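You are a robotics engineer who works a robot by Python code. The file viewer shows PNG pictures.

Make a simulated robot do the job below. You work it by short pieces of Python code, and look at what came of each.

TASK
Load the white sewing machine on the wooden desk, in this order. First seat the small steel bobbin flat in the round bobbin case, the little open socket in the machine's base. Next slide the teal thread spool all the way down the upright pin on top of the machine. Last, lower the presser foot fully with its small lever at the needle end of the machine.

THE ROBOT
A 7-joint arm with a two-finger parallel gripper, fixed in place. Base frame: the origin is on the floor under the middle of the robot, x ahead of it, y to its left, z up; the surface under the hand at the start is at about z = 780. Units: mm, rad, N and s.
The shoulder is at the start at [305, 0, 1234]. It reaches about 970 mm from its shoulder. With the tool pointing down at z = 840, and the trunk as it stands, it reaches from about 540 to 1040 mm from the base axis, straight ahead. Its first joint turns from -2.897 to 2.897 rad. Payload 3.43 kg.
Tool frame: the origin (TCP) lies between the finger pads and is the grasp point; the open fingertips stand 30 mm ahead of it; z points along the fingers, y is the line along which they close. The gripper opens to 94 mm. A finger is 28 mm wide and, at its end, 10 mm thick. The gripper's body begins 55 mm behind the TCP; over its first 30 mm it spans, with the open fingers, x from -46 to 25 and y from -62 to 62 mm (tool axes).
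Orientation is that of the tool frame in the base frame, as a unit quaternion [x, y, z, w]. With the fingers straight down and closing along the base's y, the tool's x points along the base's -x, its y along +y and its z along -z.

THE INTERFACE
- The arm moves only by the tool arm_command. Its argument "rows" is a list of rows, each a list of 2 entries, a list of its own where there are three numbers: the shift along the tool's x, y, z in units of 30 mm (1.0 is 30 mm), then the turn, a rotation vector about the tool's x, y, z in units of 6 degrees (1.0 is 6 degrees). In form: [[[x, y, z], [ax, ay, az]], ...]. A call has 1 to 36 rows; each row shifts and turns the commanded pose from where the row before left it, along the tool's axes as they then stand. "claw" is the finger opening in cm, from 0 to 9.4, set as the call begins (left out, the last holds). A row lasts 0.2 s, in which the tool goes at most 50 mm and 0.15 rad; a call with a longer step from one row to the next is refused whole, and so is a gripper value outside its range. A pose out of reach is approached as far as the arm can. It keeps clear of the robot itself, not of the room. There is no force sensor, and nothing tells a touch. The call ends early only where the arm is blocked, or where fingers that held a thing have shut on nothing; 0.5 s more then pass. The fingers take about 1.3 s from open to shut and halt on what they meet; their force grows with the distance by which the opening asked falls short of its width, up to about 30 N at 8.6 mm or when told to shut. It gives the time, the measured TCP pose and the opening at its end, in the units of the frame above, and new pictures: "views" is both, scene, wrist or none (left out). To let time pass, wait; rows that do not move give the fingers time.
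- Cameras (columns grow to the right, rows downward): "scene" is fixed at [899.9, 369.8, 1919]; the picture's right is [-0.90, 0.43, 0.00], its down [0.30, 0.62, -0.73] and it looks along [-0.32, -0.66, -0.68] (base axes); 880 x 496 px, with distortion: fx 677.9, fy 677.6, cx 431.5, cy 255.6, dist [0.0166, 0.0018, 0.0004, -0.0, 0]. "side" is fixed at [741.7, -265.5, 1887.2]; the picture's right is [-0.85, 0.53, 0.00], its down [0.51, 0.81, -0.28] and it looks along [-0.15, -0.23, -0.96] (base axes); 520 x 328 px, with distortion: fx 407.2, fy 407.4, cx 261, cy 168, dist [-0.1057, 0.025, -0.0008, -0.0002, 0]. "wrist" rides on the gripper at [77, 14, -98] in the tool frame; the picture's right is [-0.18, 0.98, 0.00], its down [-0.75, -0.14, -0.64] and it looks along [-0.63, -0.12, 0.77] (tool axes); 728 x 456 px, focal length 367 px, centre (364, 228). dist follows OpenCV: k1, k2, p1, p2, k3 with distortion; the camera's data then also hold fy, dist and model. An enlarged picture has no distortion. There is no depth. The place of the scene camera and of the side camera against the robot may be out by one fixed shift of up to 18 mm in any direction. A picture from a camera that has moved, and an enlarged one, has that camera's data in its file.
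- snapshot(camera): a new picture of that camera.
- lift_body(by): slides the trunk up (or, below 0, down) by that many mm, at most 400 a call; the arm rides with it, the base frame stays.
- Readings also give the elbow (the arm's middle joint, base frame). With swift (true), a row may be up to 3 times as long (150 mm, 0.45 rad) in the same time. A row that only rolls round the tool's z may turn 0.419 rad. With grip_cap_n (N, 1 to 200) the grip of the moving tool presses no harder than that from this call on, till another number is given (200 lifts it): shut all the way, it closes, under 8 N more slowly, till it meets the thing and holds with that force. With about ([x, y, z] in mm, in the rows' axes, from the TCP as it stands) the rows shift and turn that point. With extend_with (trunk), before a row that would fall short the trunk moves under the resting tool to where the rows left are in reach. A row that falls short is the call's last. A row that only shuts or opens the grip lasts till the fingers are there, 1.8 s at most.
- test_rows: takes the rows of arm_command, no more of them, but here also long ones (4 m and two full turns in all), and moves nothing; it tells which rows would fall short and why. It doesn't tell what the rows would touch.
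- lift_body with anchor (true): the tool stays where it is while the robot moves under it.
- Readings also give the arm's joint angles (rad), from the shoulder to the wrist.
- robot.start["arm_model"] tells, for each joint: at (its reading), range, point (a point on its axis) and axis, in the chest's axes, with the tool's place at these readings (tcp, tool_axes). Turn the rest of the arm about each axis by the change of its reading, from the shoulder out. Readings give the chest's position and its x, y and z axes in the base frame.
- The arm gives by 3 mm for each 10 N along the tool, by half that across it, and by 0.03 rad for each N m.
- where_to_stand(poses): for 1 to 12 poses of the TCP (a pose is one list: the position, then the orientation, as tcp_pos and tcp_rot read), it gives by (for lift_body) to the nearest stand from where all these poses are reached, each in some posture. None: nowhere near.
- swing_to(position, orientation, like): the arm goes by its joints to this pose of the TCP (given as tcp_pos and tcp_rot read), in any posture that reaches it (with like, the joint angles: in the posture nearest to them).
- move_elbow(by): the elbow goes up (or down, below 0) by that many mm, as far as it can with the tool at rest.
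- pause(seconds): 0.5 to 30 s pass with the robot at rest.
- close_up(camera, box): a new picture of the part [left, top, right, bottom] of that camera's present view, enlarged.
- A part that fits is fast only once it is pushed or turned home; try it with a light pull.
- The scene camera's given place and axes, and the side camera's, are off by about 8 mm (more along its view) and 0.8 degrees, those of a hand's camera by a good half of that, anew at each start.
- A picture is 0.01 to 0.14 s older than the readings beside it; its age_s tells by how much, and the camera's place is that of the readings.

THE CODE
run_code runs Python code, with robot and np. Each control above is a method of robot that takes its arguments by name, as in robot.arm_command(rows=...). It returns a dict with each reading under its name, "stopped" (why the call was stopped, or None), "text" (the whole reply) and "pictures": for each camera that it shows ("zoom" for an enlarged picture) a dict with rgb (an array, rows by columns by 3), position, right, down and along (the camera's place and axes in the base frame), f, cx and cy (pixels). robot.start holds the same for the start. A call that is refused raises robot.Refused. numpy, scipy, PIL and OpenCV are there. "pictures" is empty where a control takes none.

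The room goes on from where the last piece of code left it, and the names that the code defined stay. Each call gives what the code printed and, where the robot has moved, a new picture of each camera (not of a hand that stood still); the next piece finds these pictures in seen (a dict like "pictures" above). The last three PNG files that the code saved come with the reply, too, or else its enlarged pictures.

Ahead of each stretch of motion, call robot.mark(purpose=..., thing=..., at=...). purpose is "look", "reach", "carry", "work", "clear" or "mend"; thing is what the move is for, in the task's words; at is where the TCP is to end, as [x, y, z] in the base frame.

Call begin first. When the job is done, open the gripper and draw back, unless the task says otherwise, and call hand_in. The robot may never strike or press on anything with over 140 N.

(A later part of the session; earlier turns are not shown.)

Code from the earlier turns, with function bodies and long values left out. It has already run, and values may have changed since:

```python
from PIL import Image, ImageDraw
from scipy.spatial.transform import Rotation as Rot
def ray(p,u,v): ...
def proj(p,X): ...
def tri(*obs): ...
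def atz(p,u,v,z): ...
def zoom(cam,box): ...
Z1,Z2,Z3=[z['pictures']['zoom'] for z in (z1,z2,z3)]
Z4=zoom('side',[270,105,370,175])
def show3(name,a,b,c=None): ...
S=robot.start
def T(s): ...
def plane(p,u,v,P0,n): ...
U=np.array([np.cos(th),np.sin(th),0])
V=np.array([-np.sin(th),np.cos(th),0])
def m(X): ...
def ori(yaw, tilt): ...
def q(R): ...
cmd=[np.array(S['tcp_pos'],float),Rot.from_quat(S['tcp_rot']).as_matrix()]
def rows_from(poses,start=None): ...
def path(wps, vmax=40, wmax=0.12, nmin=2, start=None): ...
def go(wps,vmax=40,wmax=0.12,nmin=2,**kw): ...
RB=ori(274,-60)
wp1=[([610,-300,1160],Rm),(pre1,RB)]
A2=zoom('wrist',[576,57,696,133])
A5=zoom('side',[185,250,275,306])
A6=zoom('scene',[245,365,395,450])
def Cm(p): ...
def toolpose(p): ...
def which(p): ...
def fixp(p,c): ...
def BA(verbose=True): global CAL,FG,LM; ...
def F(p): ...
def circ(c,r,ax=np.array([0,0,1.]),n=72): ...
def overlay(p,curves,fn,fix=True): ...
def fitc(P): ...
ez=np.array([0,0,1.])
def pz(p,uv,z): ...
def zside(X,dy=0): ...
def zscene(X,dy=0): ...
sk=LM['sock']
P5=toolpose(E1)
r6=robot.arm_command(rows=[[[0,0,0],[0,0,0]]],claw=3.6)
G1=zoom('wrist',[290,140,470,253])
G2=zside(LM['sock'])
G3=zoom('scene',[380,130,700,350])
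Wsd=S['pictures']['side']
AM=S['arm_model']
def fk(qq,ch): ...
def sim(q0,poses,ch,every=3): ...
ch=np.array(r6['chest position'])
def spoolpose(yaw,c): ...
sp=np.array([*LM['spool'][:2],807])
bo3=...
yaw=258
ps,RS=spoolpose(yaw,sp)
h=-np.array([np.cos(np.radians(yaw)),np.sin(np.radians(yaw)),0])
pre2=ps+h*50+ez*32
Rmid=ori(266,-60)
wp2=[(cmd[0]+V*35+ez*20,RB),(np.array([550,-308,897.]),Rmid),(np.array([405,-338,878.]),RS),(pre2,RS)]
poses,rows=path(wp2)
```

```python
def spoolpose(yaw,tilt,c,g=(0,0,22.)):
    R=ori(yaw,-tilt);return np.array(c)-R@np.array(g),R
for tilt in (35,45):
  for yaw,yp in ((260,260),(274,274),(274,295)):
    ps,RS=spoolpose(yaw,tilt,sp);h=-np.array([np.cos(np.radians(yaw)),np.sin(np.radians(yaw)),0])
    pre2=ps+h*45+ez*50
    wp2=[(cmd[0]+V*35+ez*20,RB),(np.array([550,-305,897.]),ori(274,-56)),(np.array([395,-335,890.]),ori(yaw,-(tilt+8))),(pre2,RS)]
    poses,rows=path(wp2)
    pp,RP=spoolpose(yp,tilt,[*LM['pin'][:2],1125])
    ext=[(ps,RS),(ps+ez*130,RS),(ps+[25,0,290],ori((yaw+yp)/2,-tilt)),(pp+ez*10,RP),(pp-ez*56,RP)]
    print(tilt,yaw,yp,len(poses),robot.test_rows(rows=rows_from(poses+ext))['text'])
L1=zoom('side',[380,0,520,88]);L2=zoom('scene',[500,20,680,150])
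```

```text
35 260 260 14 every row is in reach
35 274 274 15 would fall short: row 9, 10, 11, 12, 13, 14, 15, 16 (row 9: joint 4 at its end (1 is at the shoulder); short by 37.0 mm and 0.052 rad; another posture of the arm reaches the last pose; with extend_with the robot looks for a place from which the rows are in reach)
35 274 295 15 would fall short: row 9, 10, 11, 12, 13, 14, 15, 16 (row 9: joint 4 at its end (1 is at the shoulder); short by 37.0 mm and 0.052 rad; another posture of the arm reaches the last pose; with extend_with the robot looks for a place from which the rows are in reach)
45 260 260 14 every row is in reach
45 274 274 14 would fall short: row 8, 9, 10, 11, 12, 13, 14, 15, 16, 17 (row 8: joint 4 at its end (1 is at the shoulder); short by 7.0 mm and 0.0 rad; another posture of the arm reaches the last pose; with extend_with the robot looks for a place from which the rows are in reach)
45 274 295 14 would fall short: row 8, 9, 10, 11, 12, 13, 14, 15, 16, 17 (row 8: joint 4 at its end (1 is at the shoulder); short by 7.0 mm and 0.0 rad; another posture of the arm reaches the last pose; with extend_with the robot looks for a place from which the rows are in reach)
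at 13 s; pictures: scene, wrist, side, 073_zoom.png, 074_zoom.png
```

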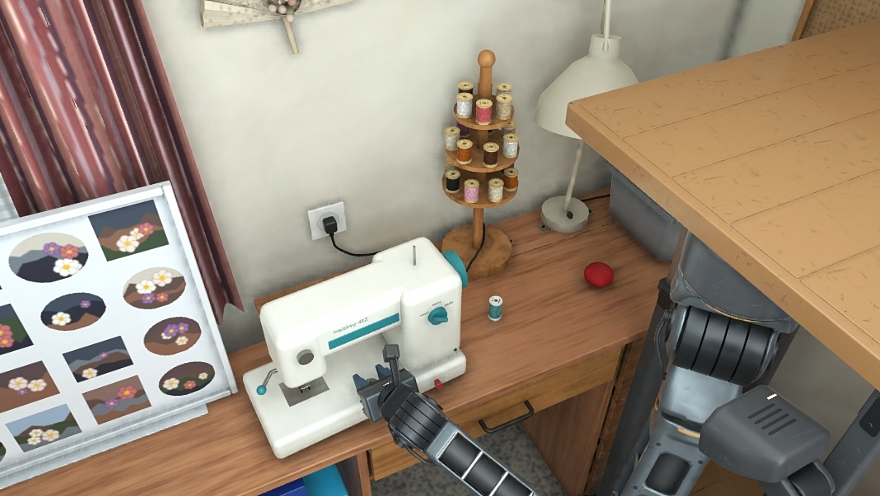

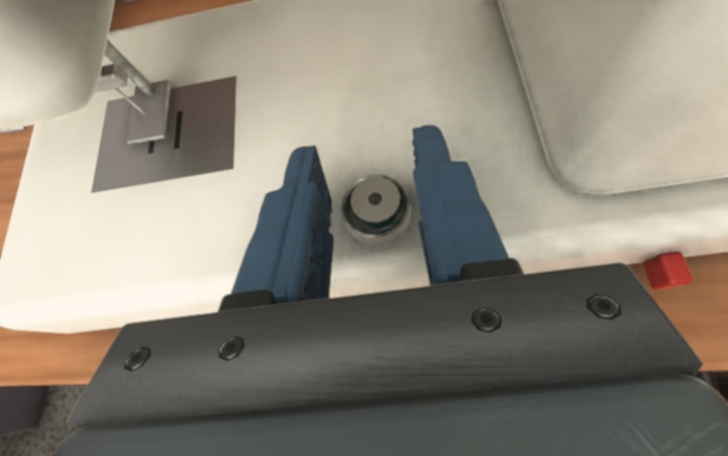

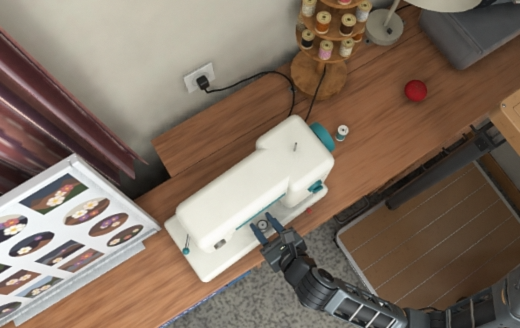

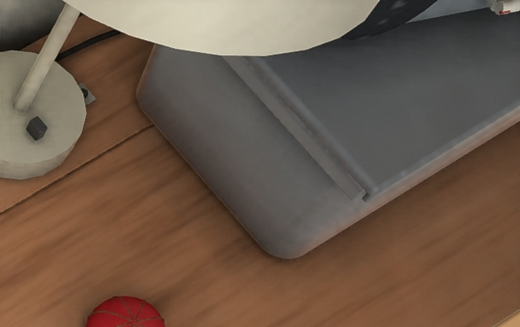

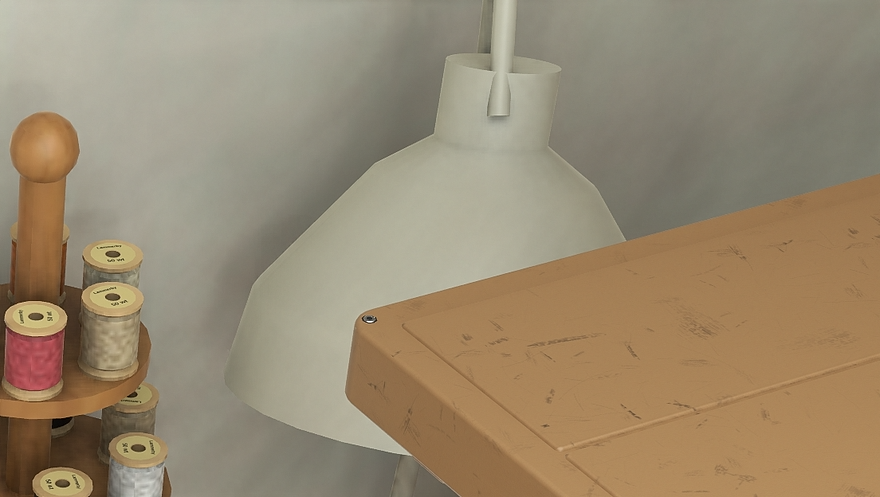

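```python
print('shade',tri((F(L1),240,30),(F(L2),430,400)))
yaw,tilt=260,34
ps,RS=spoolpose(yaw,tilt,sp+ez*3);h=-np.array([np.cos(np.radians(yaw)),np.sin(np.radians(yaw)),0])
pre2=ps+h*45+ez*45
wp2=[(cmd[0]+V*35+ez*20,RB),(np.array([550,-308,897.]),ori(270,-56)),(np.array([400,-342,888.]),ori(yaw,-(tilt+9))),(pre2,RS)]
poses,rows=path(wp2,vmax=36);t=robot.test_rows(rows=rows)['text'];print(t)
if t.startswith('every'):
    robot.mark(purpose='reach',thing='teal thread spool',at=pre2.round(1).tolist())
    r7=go(wp2,vmax=36,claw=5.2)
    w=robot.snapshot(camera='wrist')['pictures']['wrist'];P7=toolpose(w);print(P7[0]-cmd[0])
    c=proj(F(w),sp+ez*5);H1=zoom('wrist',[c[0]-80,c[1]-50,c[0]+80,c[1]+50])
    H2=zscene(LM['sock']);H3=zside(P7[0]+P7[1]@[0,0,30])
```

```text
shade (array([ 140.5, -522.6, 1204.8]), [1.5, 1.5])
every row is in reach
16 rows; stopped None tcp [ 338.9 -438.5  876. ] err [-0.9  2.2  2.8] rot err [0.0029 0.0005 0.0026] open 51.7
  joints [-0.042, 0.183, 1.557, 2.314, 2.859, 1.71, 0.045] elbow [380.2, -35.6, 840.5] chest [306.9, -0.1, 1233.1]
[-0.95215661  1.36723229  2.71907623]
at 17 s; pictures: scene, wrist, side, 079_zoom.png, 080_zoom.png, 081_zoom.png
```

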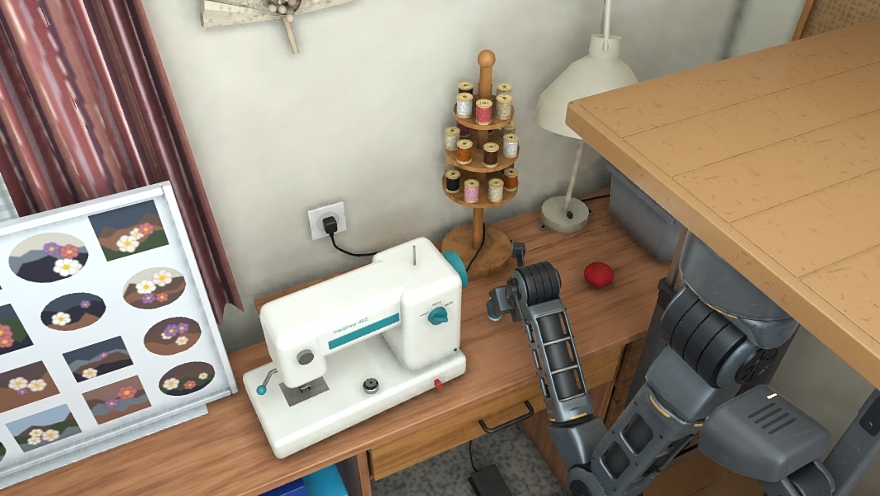

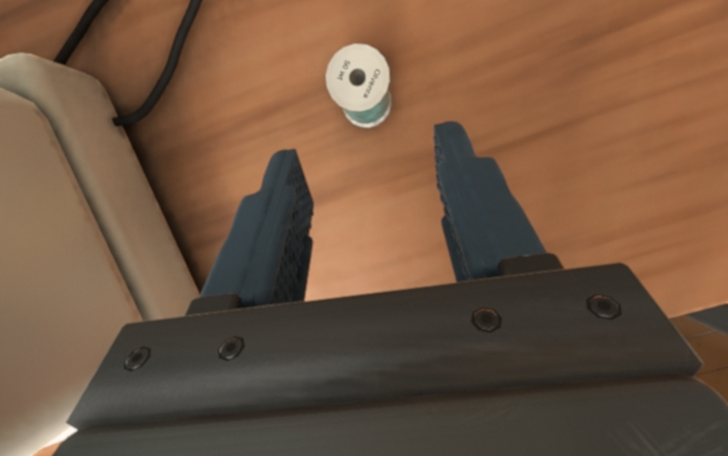

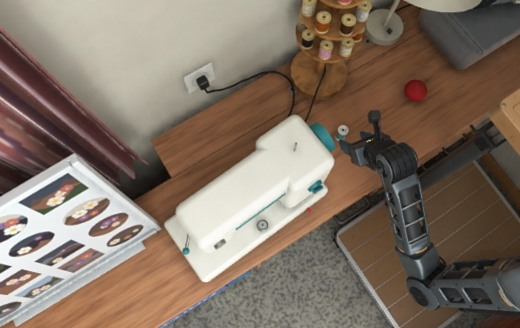

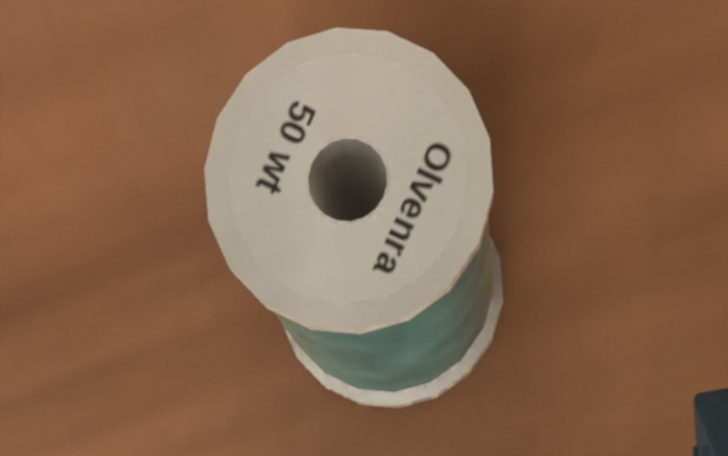

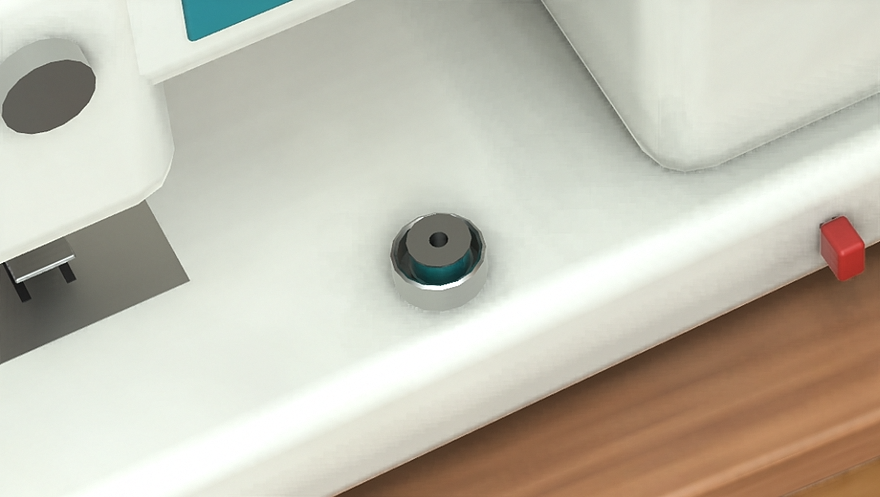

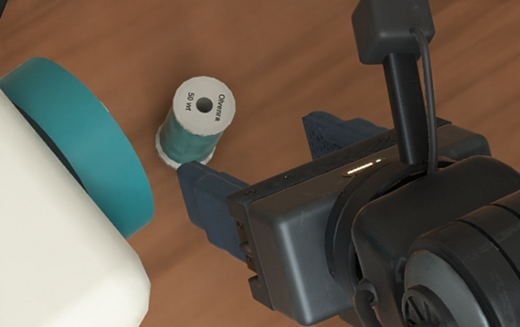

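```python
print('bobbin top',tri((F(H2),438.5,239.5),(F(G2),263,161)),' same method, first place',tri((F(A6),290.5,294.5),(F(A5),161.5,52)),' rim',tri((F(A6),736,114),(F(Z3),381.5,112.5)))
print('spool',tri((F(H1),347.5,179.5),(F(Z2),588,312.5),(F(H3),204.5,105)),tri((F(Z2),588,312.5),(F(H3),204.5,105)))
st=[(204,176),(215,122),(245,75),(287,43),(337,27),(388,31),(434,53),(470,92),(491,141),(494,194),(482,244),(452,288),(409,319),(359,332),(308,328),(261,305),(226,268),(208,222)]
sb=[(288,338),(304,366),(329,390),(363,405),(400,407),(436,399),(468,377),(491,346),(503,308),(501,266)]
print(fitc([pz(H1,u,830) for u in st]), 'hole',fitc([pz(H1,u,830) for u in [(308,181),(347,138),(387,178),(348,221)]]))
for z in (778,780,782,784,786): print(z,fitc([pz(H1,u,z) for u in sb]))
```

```text
bobbin top (array([ 660.1, -392.8,  855.5]), [0.1, 0.1])  same method, first place (array([ 810.6, -387.7,  851.3]), [0.1, 0.1])  rim (array([ 660.6, -393.4,  849.1]), [0.1, 0.1])
spool (array([ 329.7, -497.2,  829.8]), [0.3, 0.3, 0.2]) (array([ 330.3, -496.8,  830.7]), [0.1, 0.1])
(array([ 329.47, -496.82]), np.float64(14.58), np.float64(0.06)) hole (array([ 329.46, -497.04]), np.float64(3.94), np.float64(0.01))
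778 (array([ 329.49, -497.44]), np.float64(14.56), np.float64(0.07))
780 (array([ 329.47, -496.97]), np.float64(14.43), np.float64(0.07))
782 (array([ 329.44, -496.5 ]), np.float64(14.3), np.float64(0.07))
784 (array([ 329.42, -496.03]), np.float64(14.17), np.float64(0.07))
786 (array([ 329.39, -495.56]), np.float64(14.04), np.float64(0.07))
at 17 s; pictures: none, as the robot has not moved
```

```python
def enh(p,box,k,fn,curves=(),gam=0.6,shift=(0,0)):
    a=p['rgb'][box[1]:box[3],box[0]:box[2]].astype(float);lo,hi=np.percentile(a,[0.2,99.8]);a=np.clip((a-lo)/(hi-lo),0,1)**gam*255
    im=Image.fromarray(a.astype(np.uint8)).resize((int((box[2]-box[0])*k),int((box[3]-box[1])*k)),Image.BICUBIC);d=ImageDraw.Draw(im)
    for i,cv in enumerate(curves): d.line([tuple((proj(F(p),X)+shift-box[:2])*k) for X in cv],fill=['red','yellow','blue','magenta','lime','orange'][i%6],width=1)
    im.save(fn)
enh(A2,[150,50,590,410],2.2,'o1.png',gam=0.8)
enh(G1,[190,120,510,440],2.8,'o2.png')
enh(A6,[670,60,800,185],7,'o3.png',gam=1)
```

```text
at 17 s; pictures: o1.png, o2.png, o3.png
```

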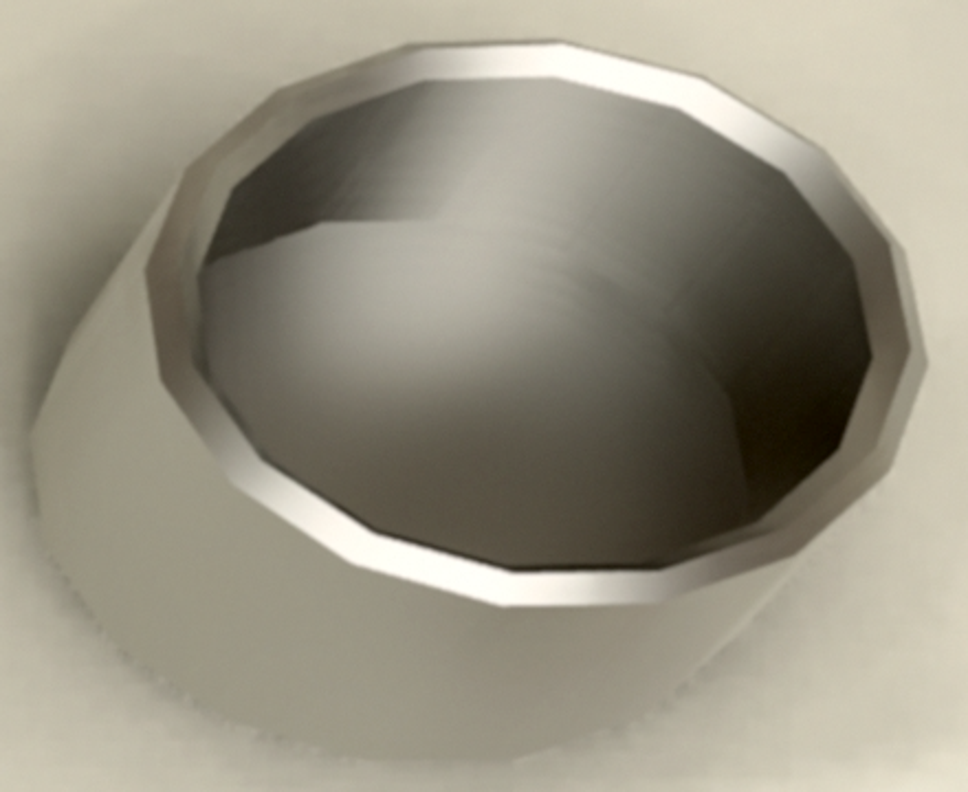

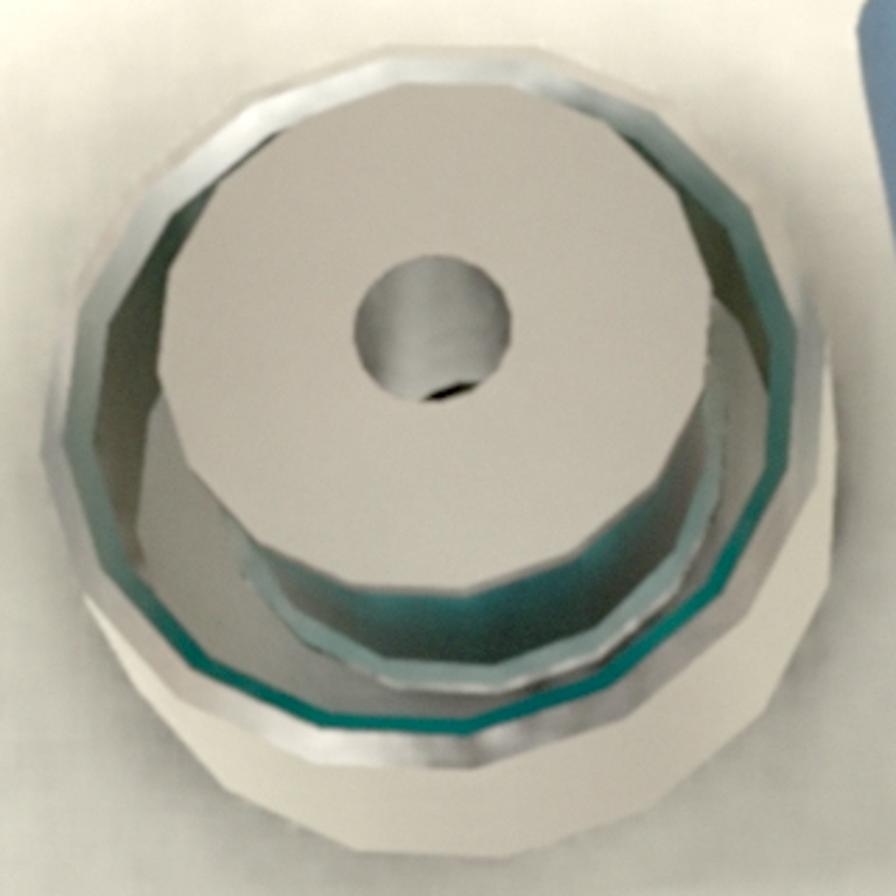

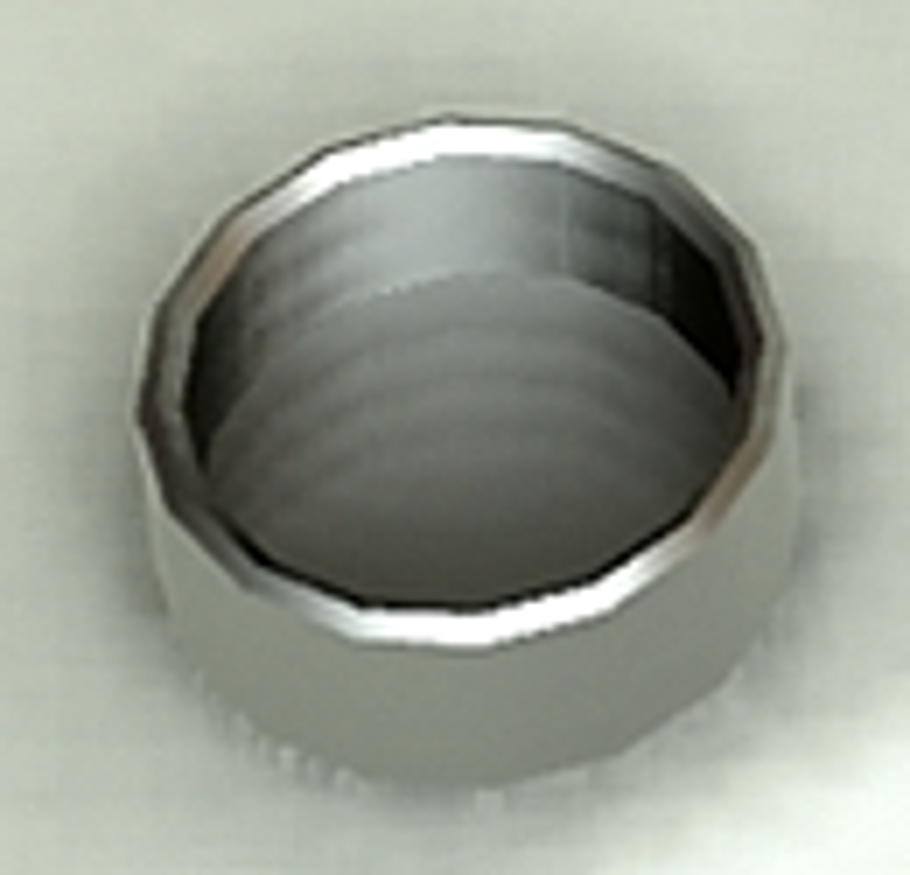

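```python
for z in (840,841,842,843,844): print('floor r',z,[np.linalg.norm(pz(A6,u,z)[:2]-sk[:2]).round(2) for u in [(750.7,99.6),(764.3,105),(723,102)]])
corner=np.array([-13.7,0,29.8]);off=np.array([-1.7,0.4,2.0])
bt=np.array([660.2,-392.8,855.5])
pp0=bt-RB@corner
wp3=[(np.array([400,-345,892.]),ori(260,-44)),(np.array([550,-310,902.]),ori(270,-56)),(pp0-off+V*32+ez*22-U*8,RB),(pp0-off+ez*5,RB)]
poses,rows=path(wp3,vmax=36);t=robot.test_rows(rows=rows)['text'];print(t)
if t.startswith('every'):
    robot.mark(purpose='reach',thing='small steel bobbin',at=(pp0+ez*5).round(1).tolist())
    r8=go(wp3,vmax=36,claw=0.4)
    I1=zoom('wrist',[290,120,470,253]);P8=toolpose(I1);print(P8[0]-cmd[0],P8[0]+P8[1]@corner)
    I2=zscene(LM['sock']);I3=zside(LM['sock'])
```

```text
floor r 840 [np.float64(13.33), np.float64(13.26), np.float64(13.35)]
floor r 841 [np.float64(12.63), np.float64(12.73), np.float64(12.62)]
floor r 842 [np.float64(11.94), np.float64(12.22), np.float64(11.9)]
floor r 843 [np.float64(11.25), np.float64(11.73), np.float64(11.19)]
floor r 844 [np.float64(10.58), np.float64(11.28), np.float64(10.48)]
every row is in reach
14 rows; stopped None tcp [ 660.  -374.3  887.1] err [-0.6 -0.   1.8] rot err [-0.0012  0.0022 -0.0008] open 10.4
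  joints [-0.691, 0.745, 1.74, 2.056, 2.175, 0.784, 0.232] elbow [535.5, 141.5, 933.3] chest [307.3, 0.3, 1233.0]
[-2.16140609  0.8934238   2.77996698] [ 659.64898121 -392.322188    861.2867317 ]
at 20 s; pictures: scene, wrist, side, 085_zoom.png, 086_zoom.png, 087_zoom.png
```

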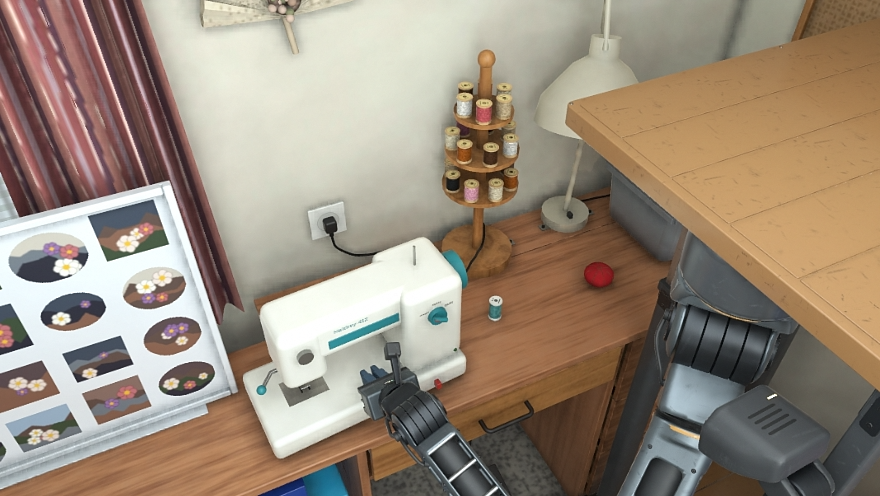

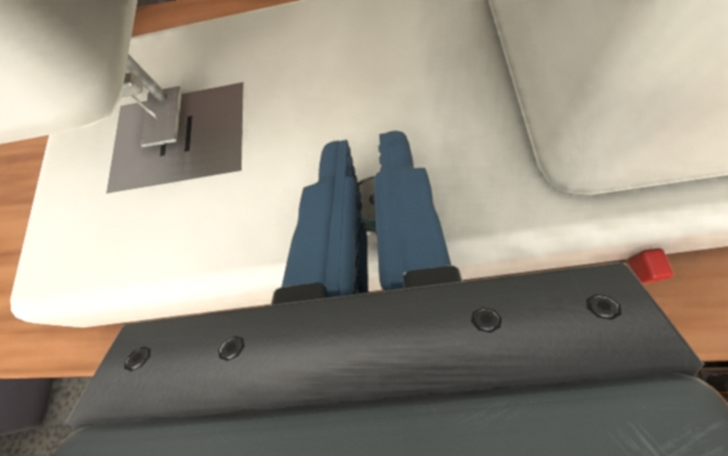

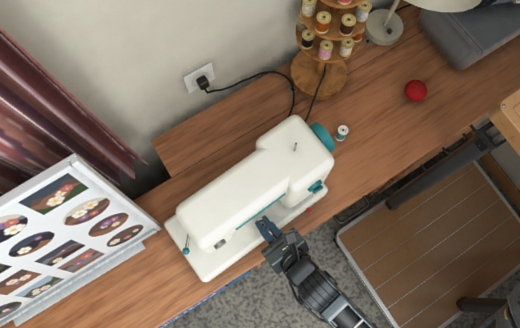

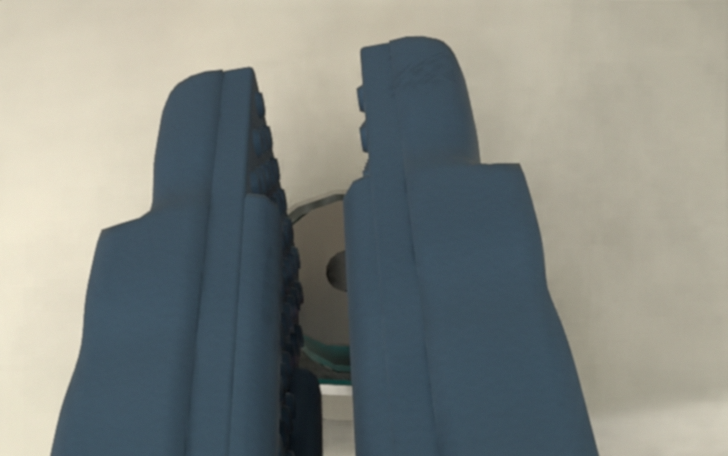

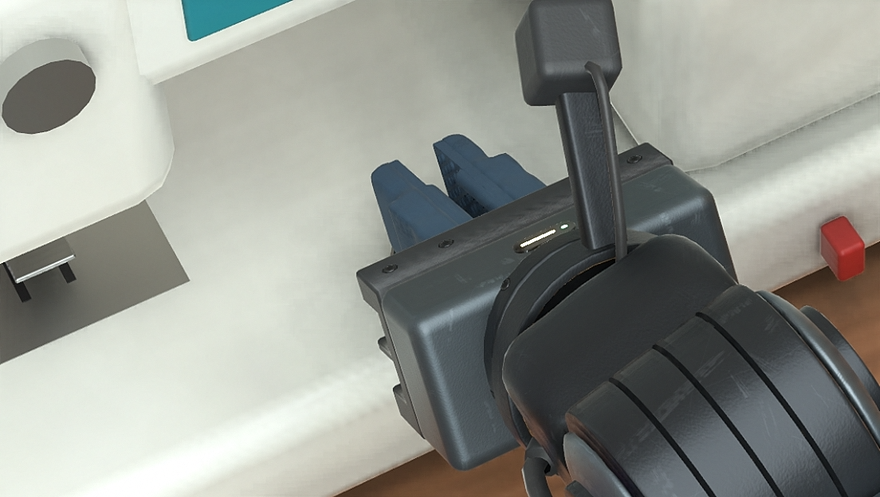

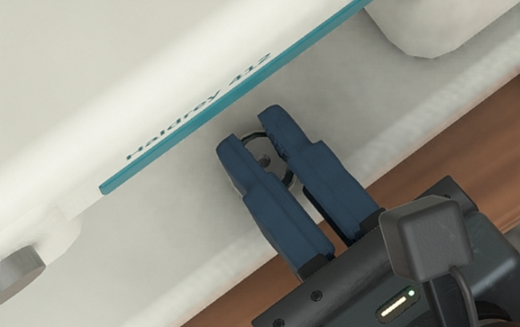

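```python
robot.mark(purpose='work',thing='small steel bobbin',at=(P8[0]-ez*10.5).round(1).tolist())
r9=go([(cmd[0]+[0.2,-0.2,-10.5],RB)],vmax=3)
J1=zoom('wrist',[290,120,470,253]);P9=toolpose(J1);print(P9[0]-cmd[0],P9[0]+P9[1]@corner)
J2=zscene(LM['sock']);J3=zside(LM['sock'])
```

```text
6 rows; stopped None tcp [ 658.4 -372.9  882.7] err [-2.4  1.6  7.9] rot err [-0.0137 -0.0007  0.0006] open 5.2
  joints [-0.703, 0.737, 1.758, 2.044, 2.169, 0.759, 0.255] elbow [532.3, 139.3, 930.1] chest [306.9, 0.7, 1233.3]
[-1.51113081  0.93224016  6.65237346] [ 660.6175951  -392.77889489  854.87640298]
at 22 s; pictures: scene, wrist, side, 090_zoom.png, 091_zoom.png, 092_zoom.png
```

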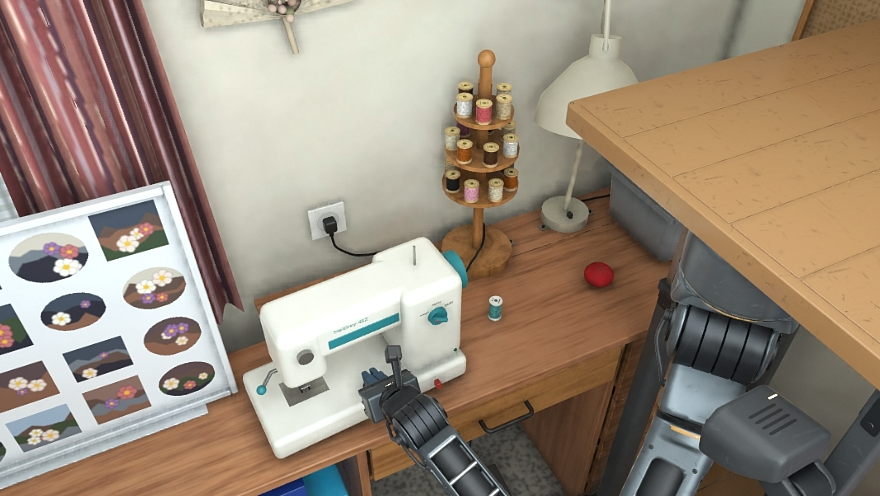

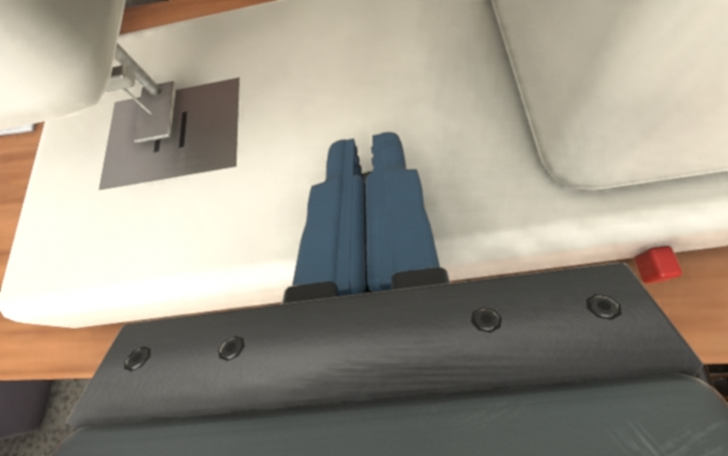

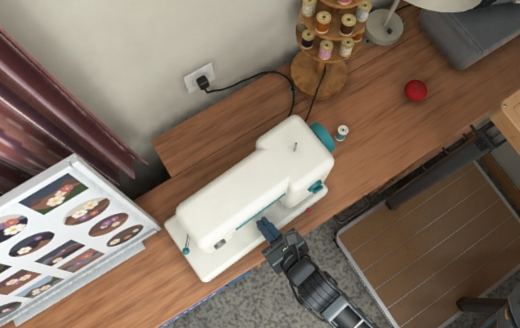

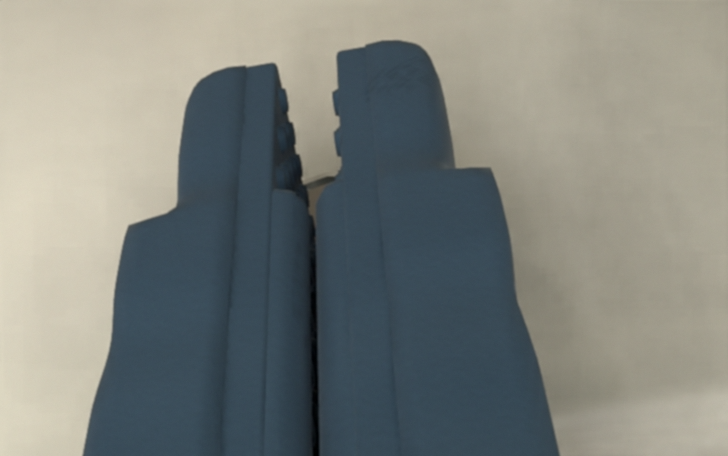

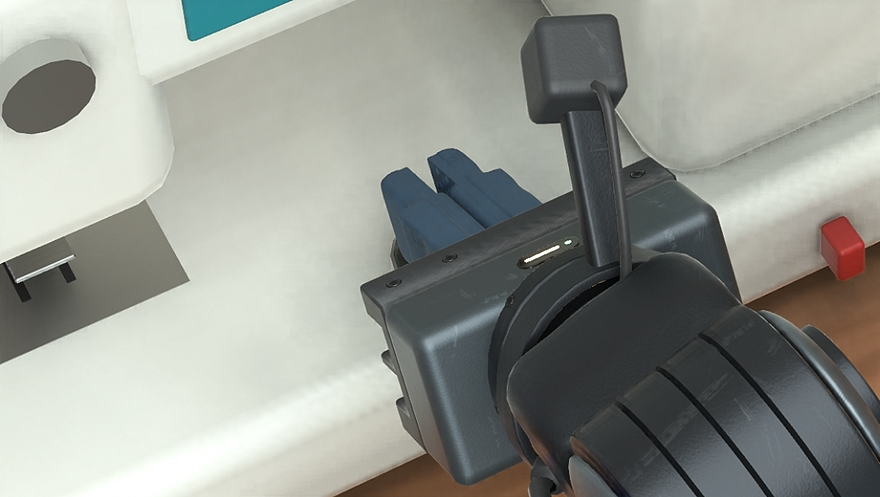

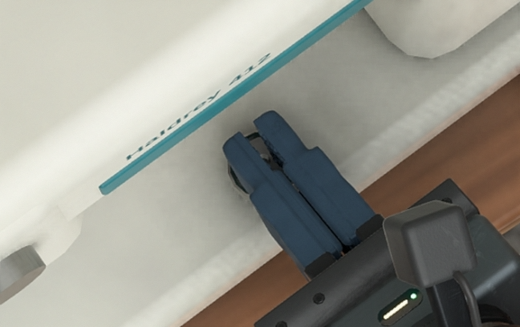

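```python
robot.mark(purpose='work',thing='small steel bobbin',at=(P9[0]-ez*3).round(1).tolist())
r10=go([(cmd[0]+[0,0,-4.0],RB)],vmax=2)
K1=zoom('wrist',[290,120,470,253]);P10=toolpose(K1);print(P10[0]-cmd[0],P10[0]+P10[1]@corner)
K2=zscene(LM['sock']);K3=zside(LM['sock'])
```

```text
2 rows; stopped None tcp [ 660.  -372.2  881.7] err [-0.8  2.3 10.9] rot err [-0.0219 -0.0029  0.    ] open 5.2
  joints [-0.709, 0.737, 1.761, 2.04, 2.162, 0.745, 0.265] elbow [529.8, 143.1, 929.6] chest [306.1, -0.0, 1233.7]
[-2.69788842  0.99047042 10.98240184] [ 659.44882262 -393.00349839  855.41452398]
at 22 s; pictures: scene, wrist, side, 095_zoom.png, 096_zoom.png, 097_zoom.png
```

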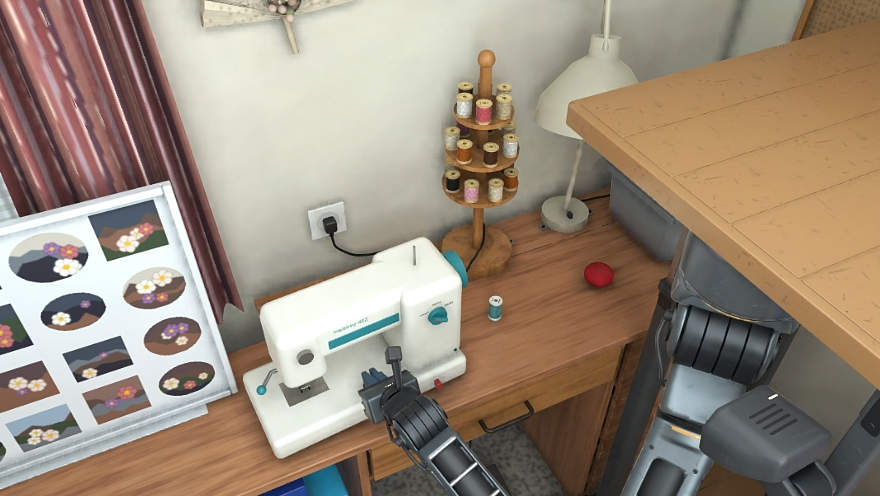

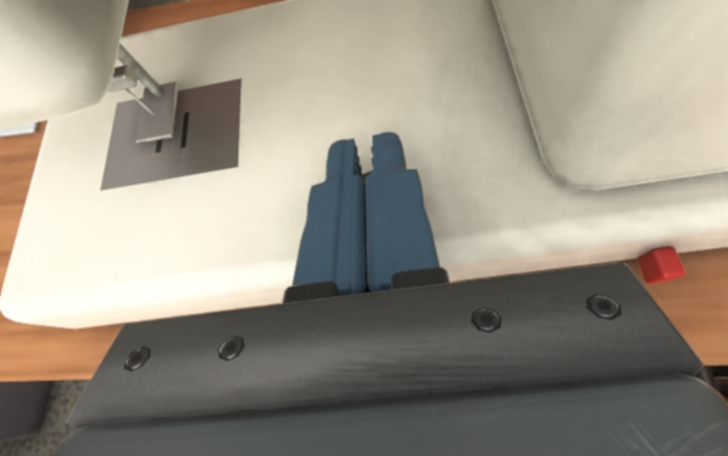

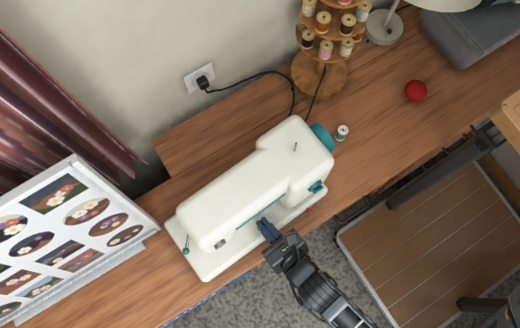

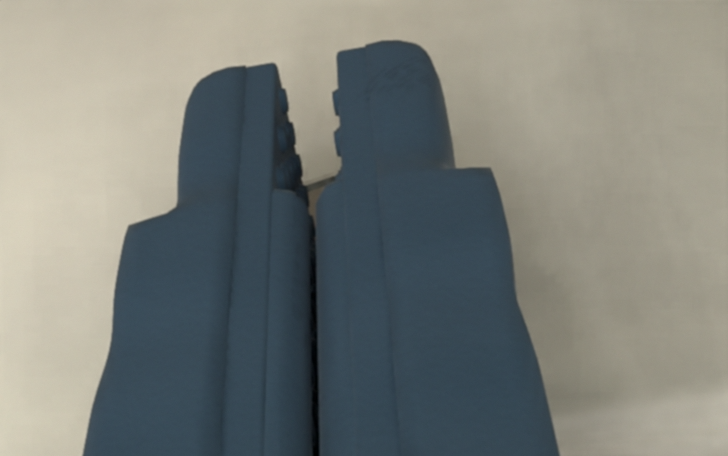

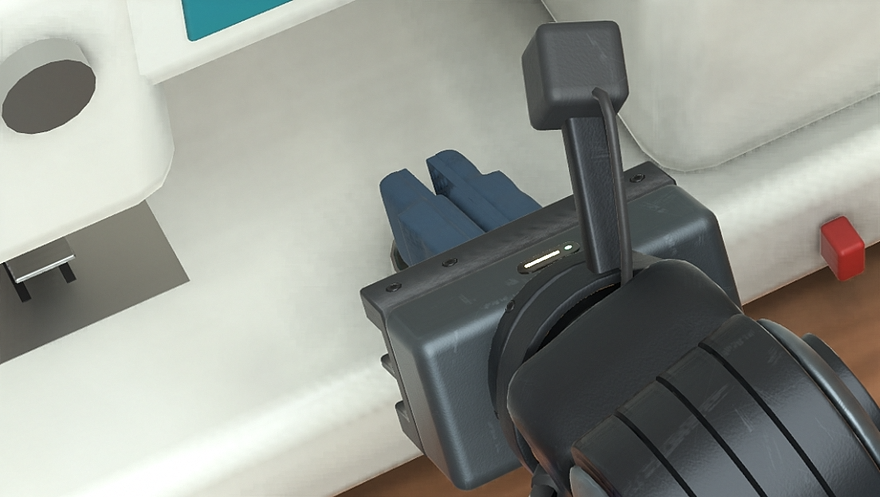

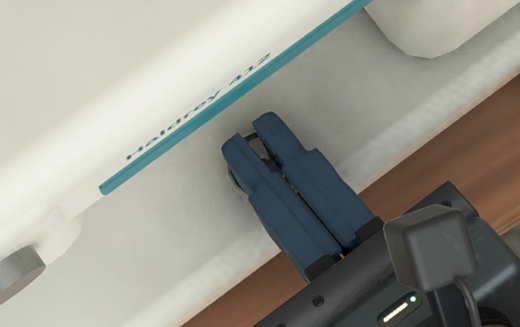

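```python
yaw,tilt=260,32
gs=np.array([0,0,30.])
spc=np.array([329.6,-497.0,795.5])
ps,RS=spoolpose(yaw,tilt,spc,gs);h=-np.array([np.cos(np.radians(yaw)),np.sin(np.radians(yaw)),0])
offs=np.array([-0.95,1.6,2.5])
wpa=[(cmd[0]+ez*16,RB),(cmd[0]+ez*28+V*25,RB)]
wpb=[(np.array([560,-308,899.]),ori(270,-56)),(np.array([400,-345,885.]),ori(yaw,-(tilt+11))),(ps-offs+h*32+ez*32,RS),(ps-offs,RS)]
pa_,_=path(wpa,vmax=16);pb_,_=path(wpb,vmax=32,start=pa_[-1])
ok=True
for yp in (260,274,290):
    pp,RP=spoolpose(yp,tilt,[*LM['pin'][:2],1090+15.5+6],gs)
    ext=[(ps+ez*130,RS),(ps+[25,0,290],ori((yaw+yp)/2,-tilt)),(pp+ez*10,RP),(pp-ez*56,RP)]
    t=robot.test_rows(rows=rows_from(pa_+pb_+ext))['text'];print(yp,len(pa_+pb_),t)
    if yp==260: ok=t.startswith('every')
if ok:
    robot.mark(purpose='clear',thing='small steel bobbin',at=wpa[-1][0].round(1).tolist())
    go(wpa,vmax=16)
    robot.mark(purpose='reach',thing='teal thread spool',at=ps.round(1).tolist())
    r11=go(wpb,vmax=32,claw=5.2)
    M1=zoom('wrist',[270,100,490,238]);P11=toolpose(M1);print(P11[0]-cmd[0],P11[0]-ps)
    M2=zscene(LM['sock']);M3=zscene(spc+ez*20)
```

```text
260 21 every row is in reach
274 21 every row is in reach
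290 21 every row is in reach
4 rows; stopped None tcp [ 655.9 -348.   902. ] err [-3.1  1.5  3.2] rot err [0.0008 0.0017 0.0011] open 5.2
  joints [-0.768, 0.773, 1.766, 2.121, 2.142, 0.801, 0.236] elbow [531.7, 164.9, 938.5] chest [306.2, -0.3, 1232.9]
17 rows; stopped None tcp [ 331.2 -482.9  819.2] err [-2.1  0.   0.8] rot err [ 0.0034 -0.0005 -0.0007] open 51.8
  joints [0.143, 0.257, 1.478, 2.103, 2.857, 1.553, -0.024] elbow [404.1, -53.5, 846.0] chest [306.0, -0.6, 1232.0]
[-1.14915854  0.26236733  0.60053261] [-0.19915854 -1.33763267 -1.89946739]
at 28 s; pictures: scene, wrist, side, 104_zoom.png, 105_zoom.png, 106_zoom.png
```

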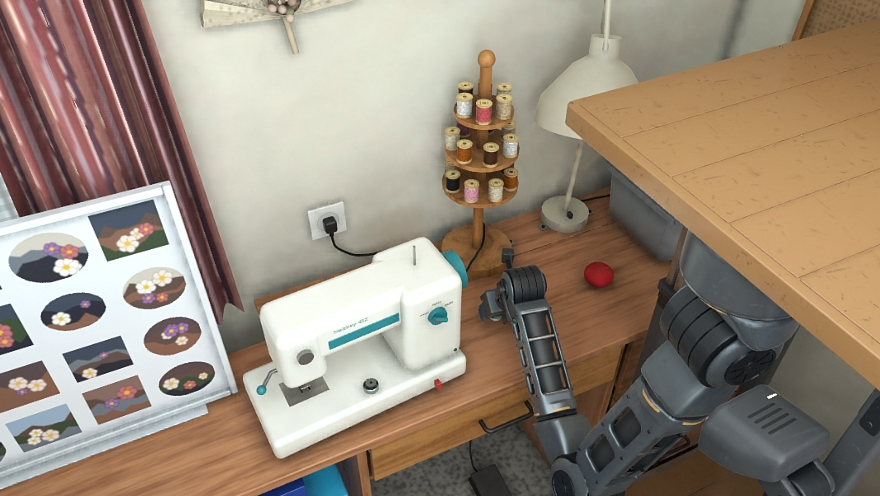

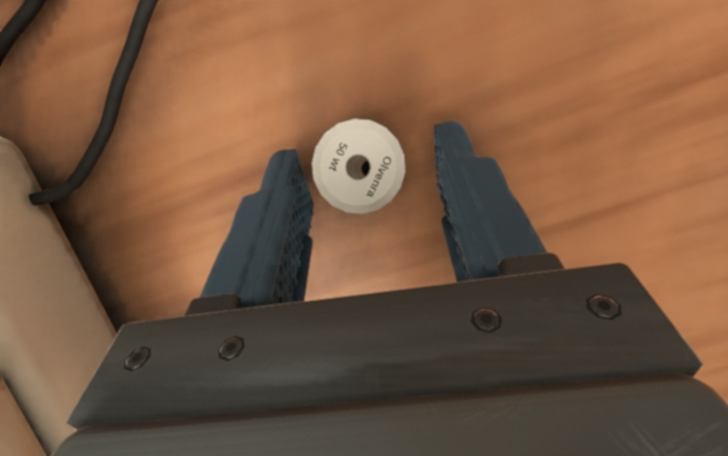

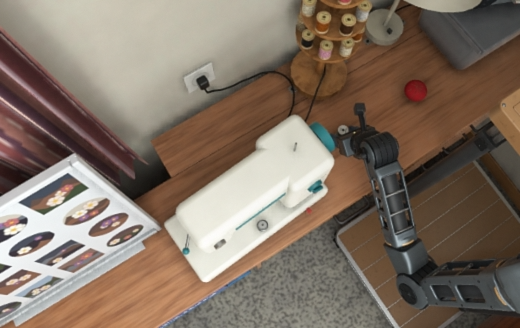

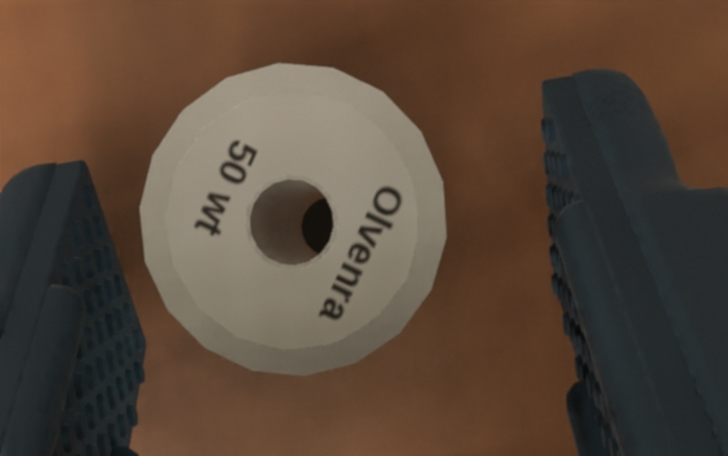

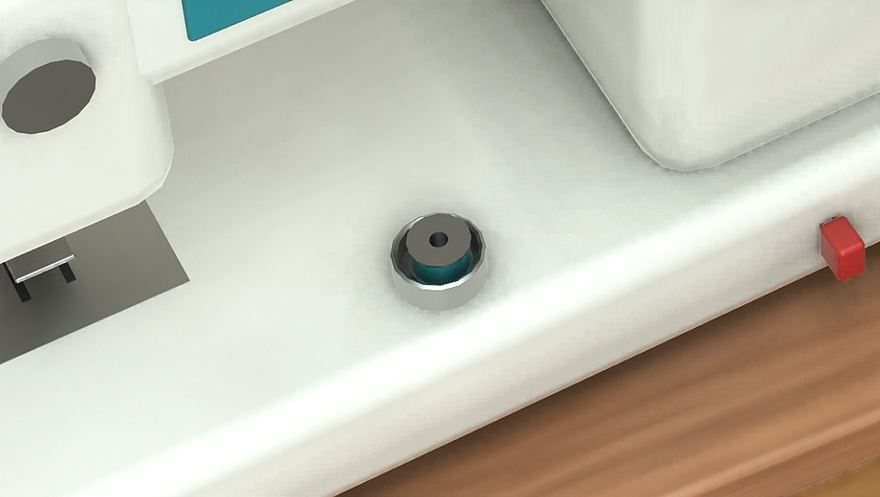

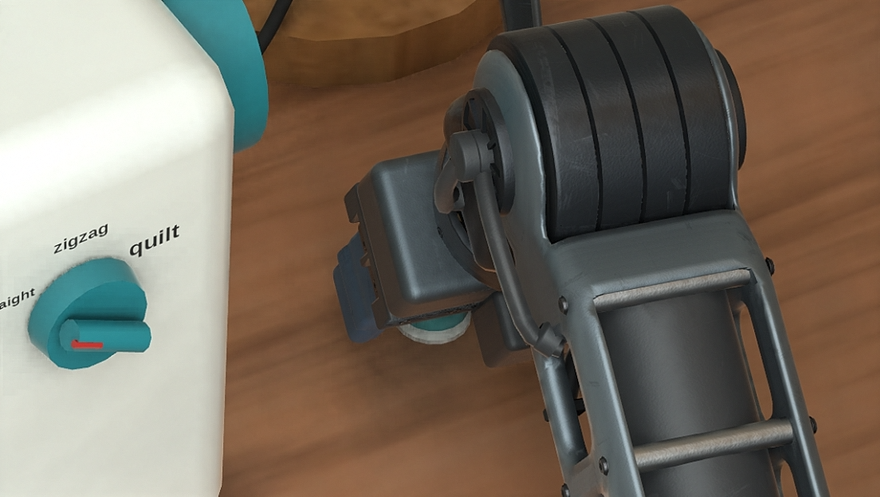

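```python
X=pz(M1,(291,221),830);xt=P11[1].T@(X-P11[0]);print(X,xt)
dy=float(np.clip(xt[1],-2,2))
robot.mark(purpose='reach',thing='teal thread spool',at=(P11[0]+RS[:,1]*dy).round(1).tolist())
pn=cmd[0]+RS[:,1]*dy+ez*0.8
r12=robot.arm_command(rows=rows_from([(pn,RS)]*4),claw=0,grip_cap_n=16);cmd[0]=pn
print(r12['text'])
N1=zoom('wrist',[270,100,490,238]);P12=toolpose(N1);print(P12[0]-cmd[0])
N2=zoom('wrist',[300,129,420,205]);N3=zscene(LM['pin']-ez*10)
```

```text
[ 330.19776218 -498.2054256   830.        ] [19.05792912 -0.73893133 -1.08294826]
clock: 28.8
tcp_pos: [332.8, -481.8, 821.7]
tcp_rot: [-0.618, 0.737, -0.176, -0.21]
opening: 30.9
joint angles: [0.148, 0.26, 1.473, 2.105, 2.855, 1.553, -0.026]
elbow: [407.1, -53.7, 845.8]
joints allow a turn about the tool's z of: [4.887, -2.967]
trunk travel left (down, up): [-349.0, 141.0]
chest position: [306.0, -0.6, 1232.0]
chest axes: [[1.0, 0.0, -0.0011], [0.0, 1.0, 0.0003], [0.0011, -0.0003, 1.0]]
[-2.8982979  -0.23665203  1.20393805]
at 29 s; pictures: scene, wrist, side, 109_zoom.png, 110_zoom.png, 111_zoom.png
```

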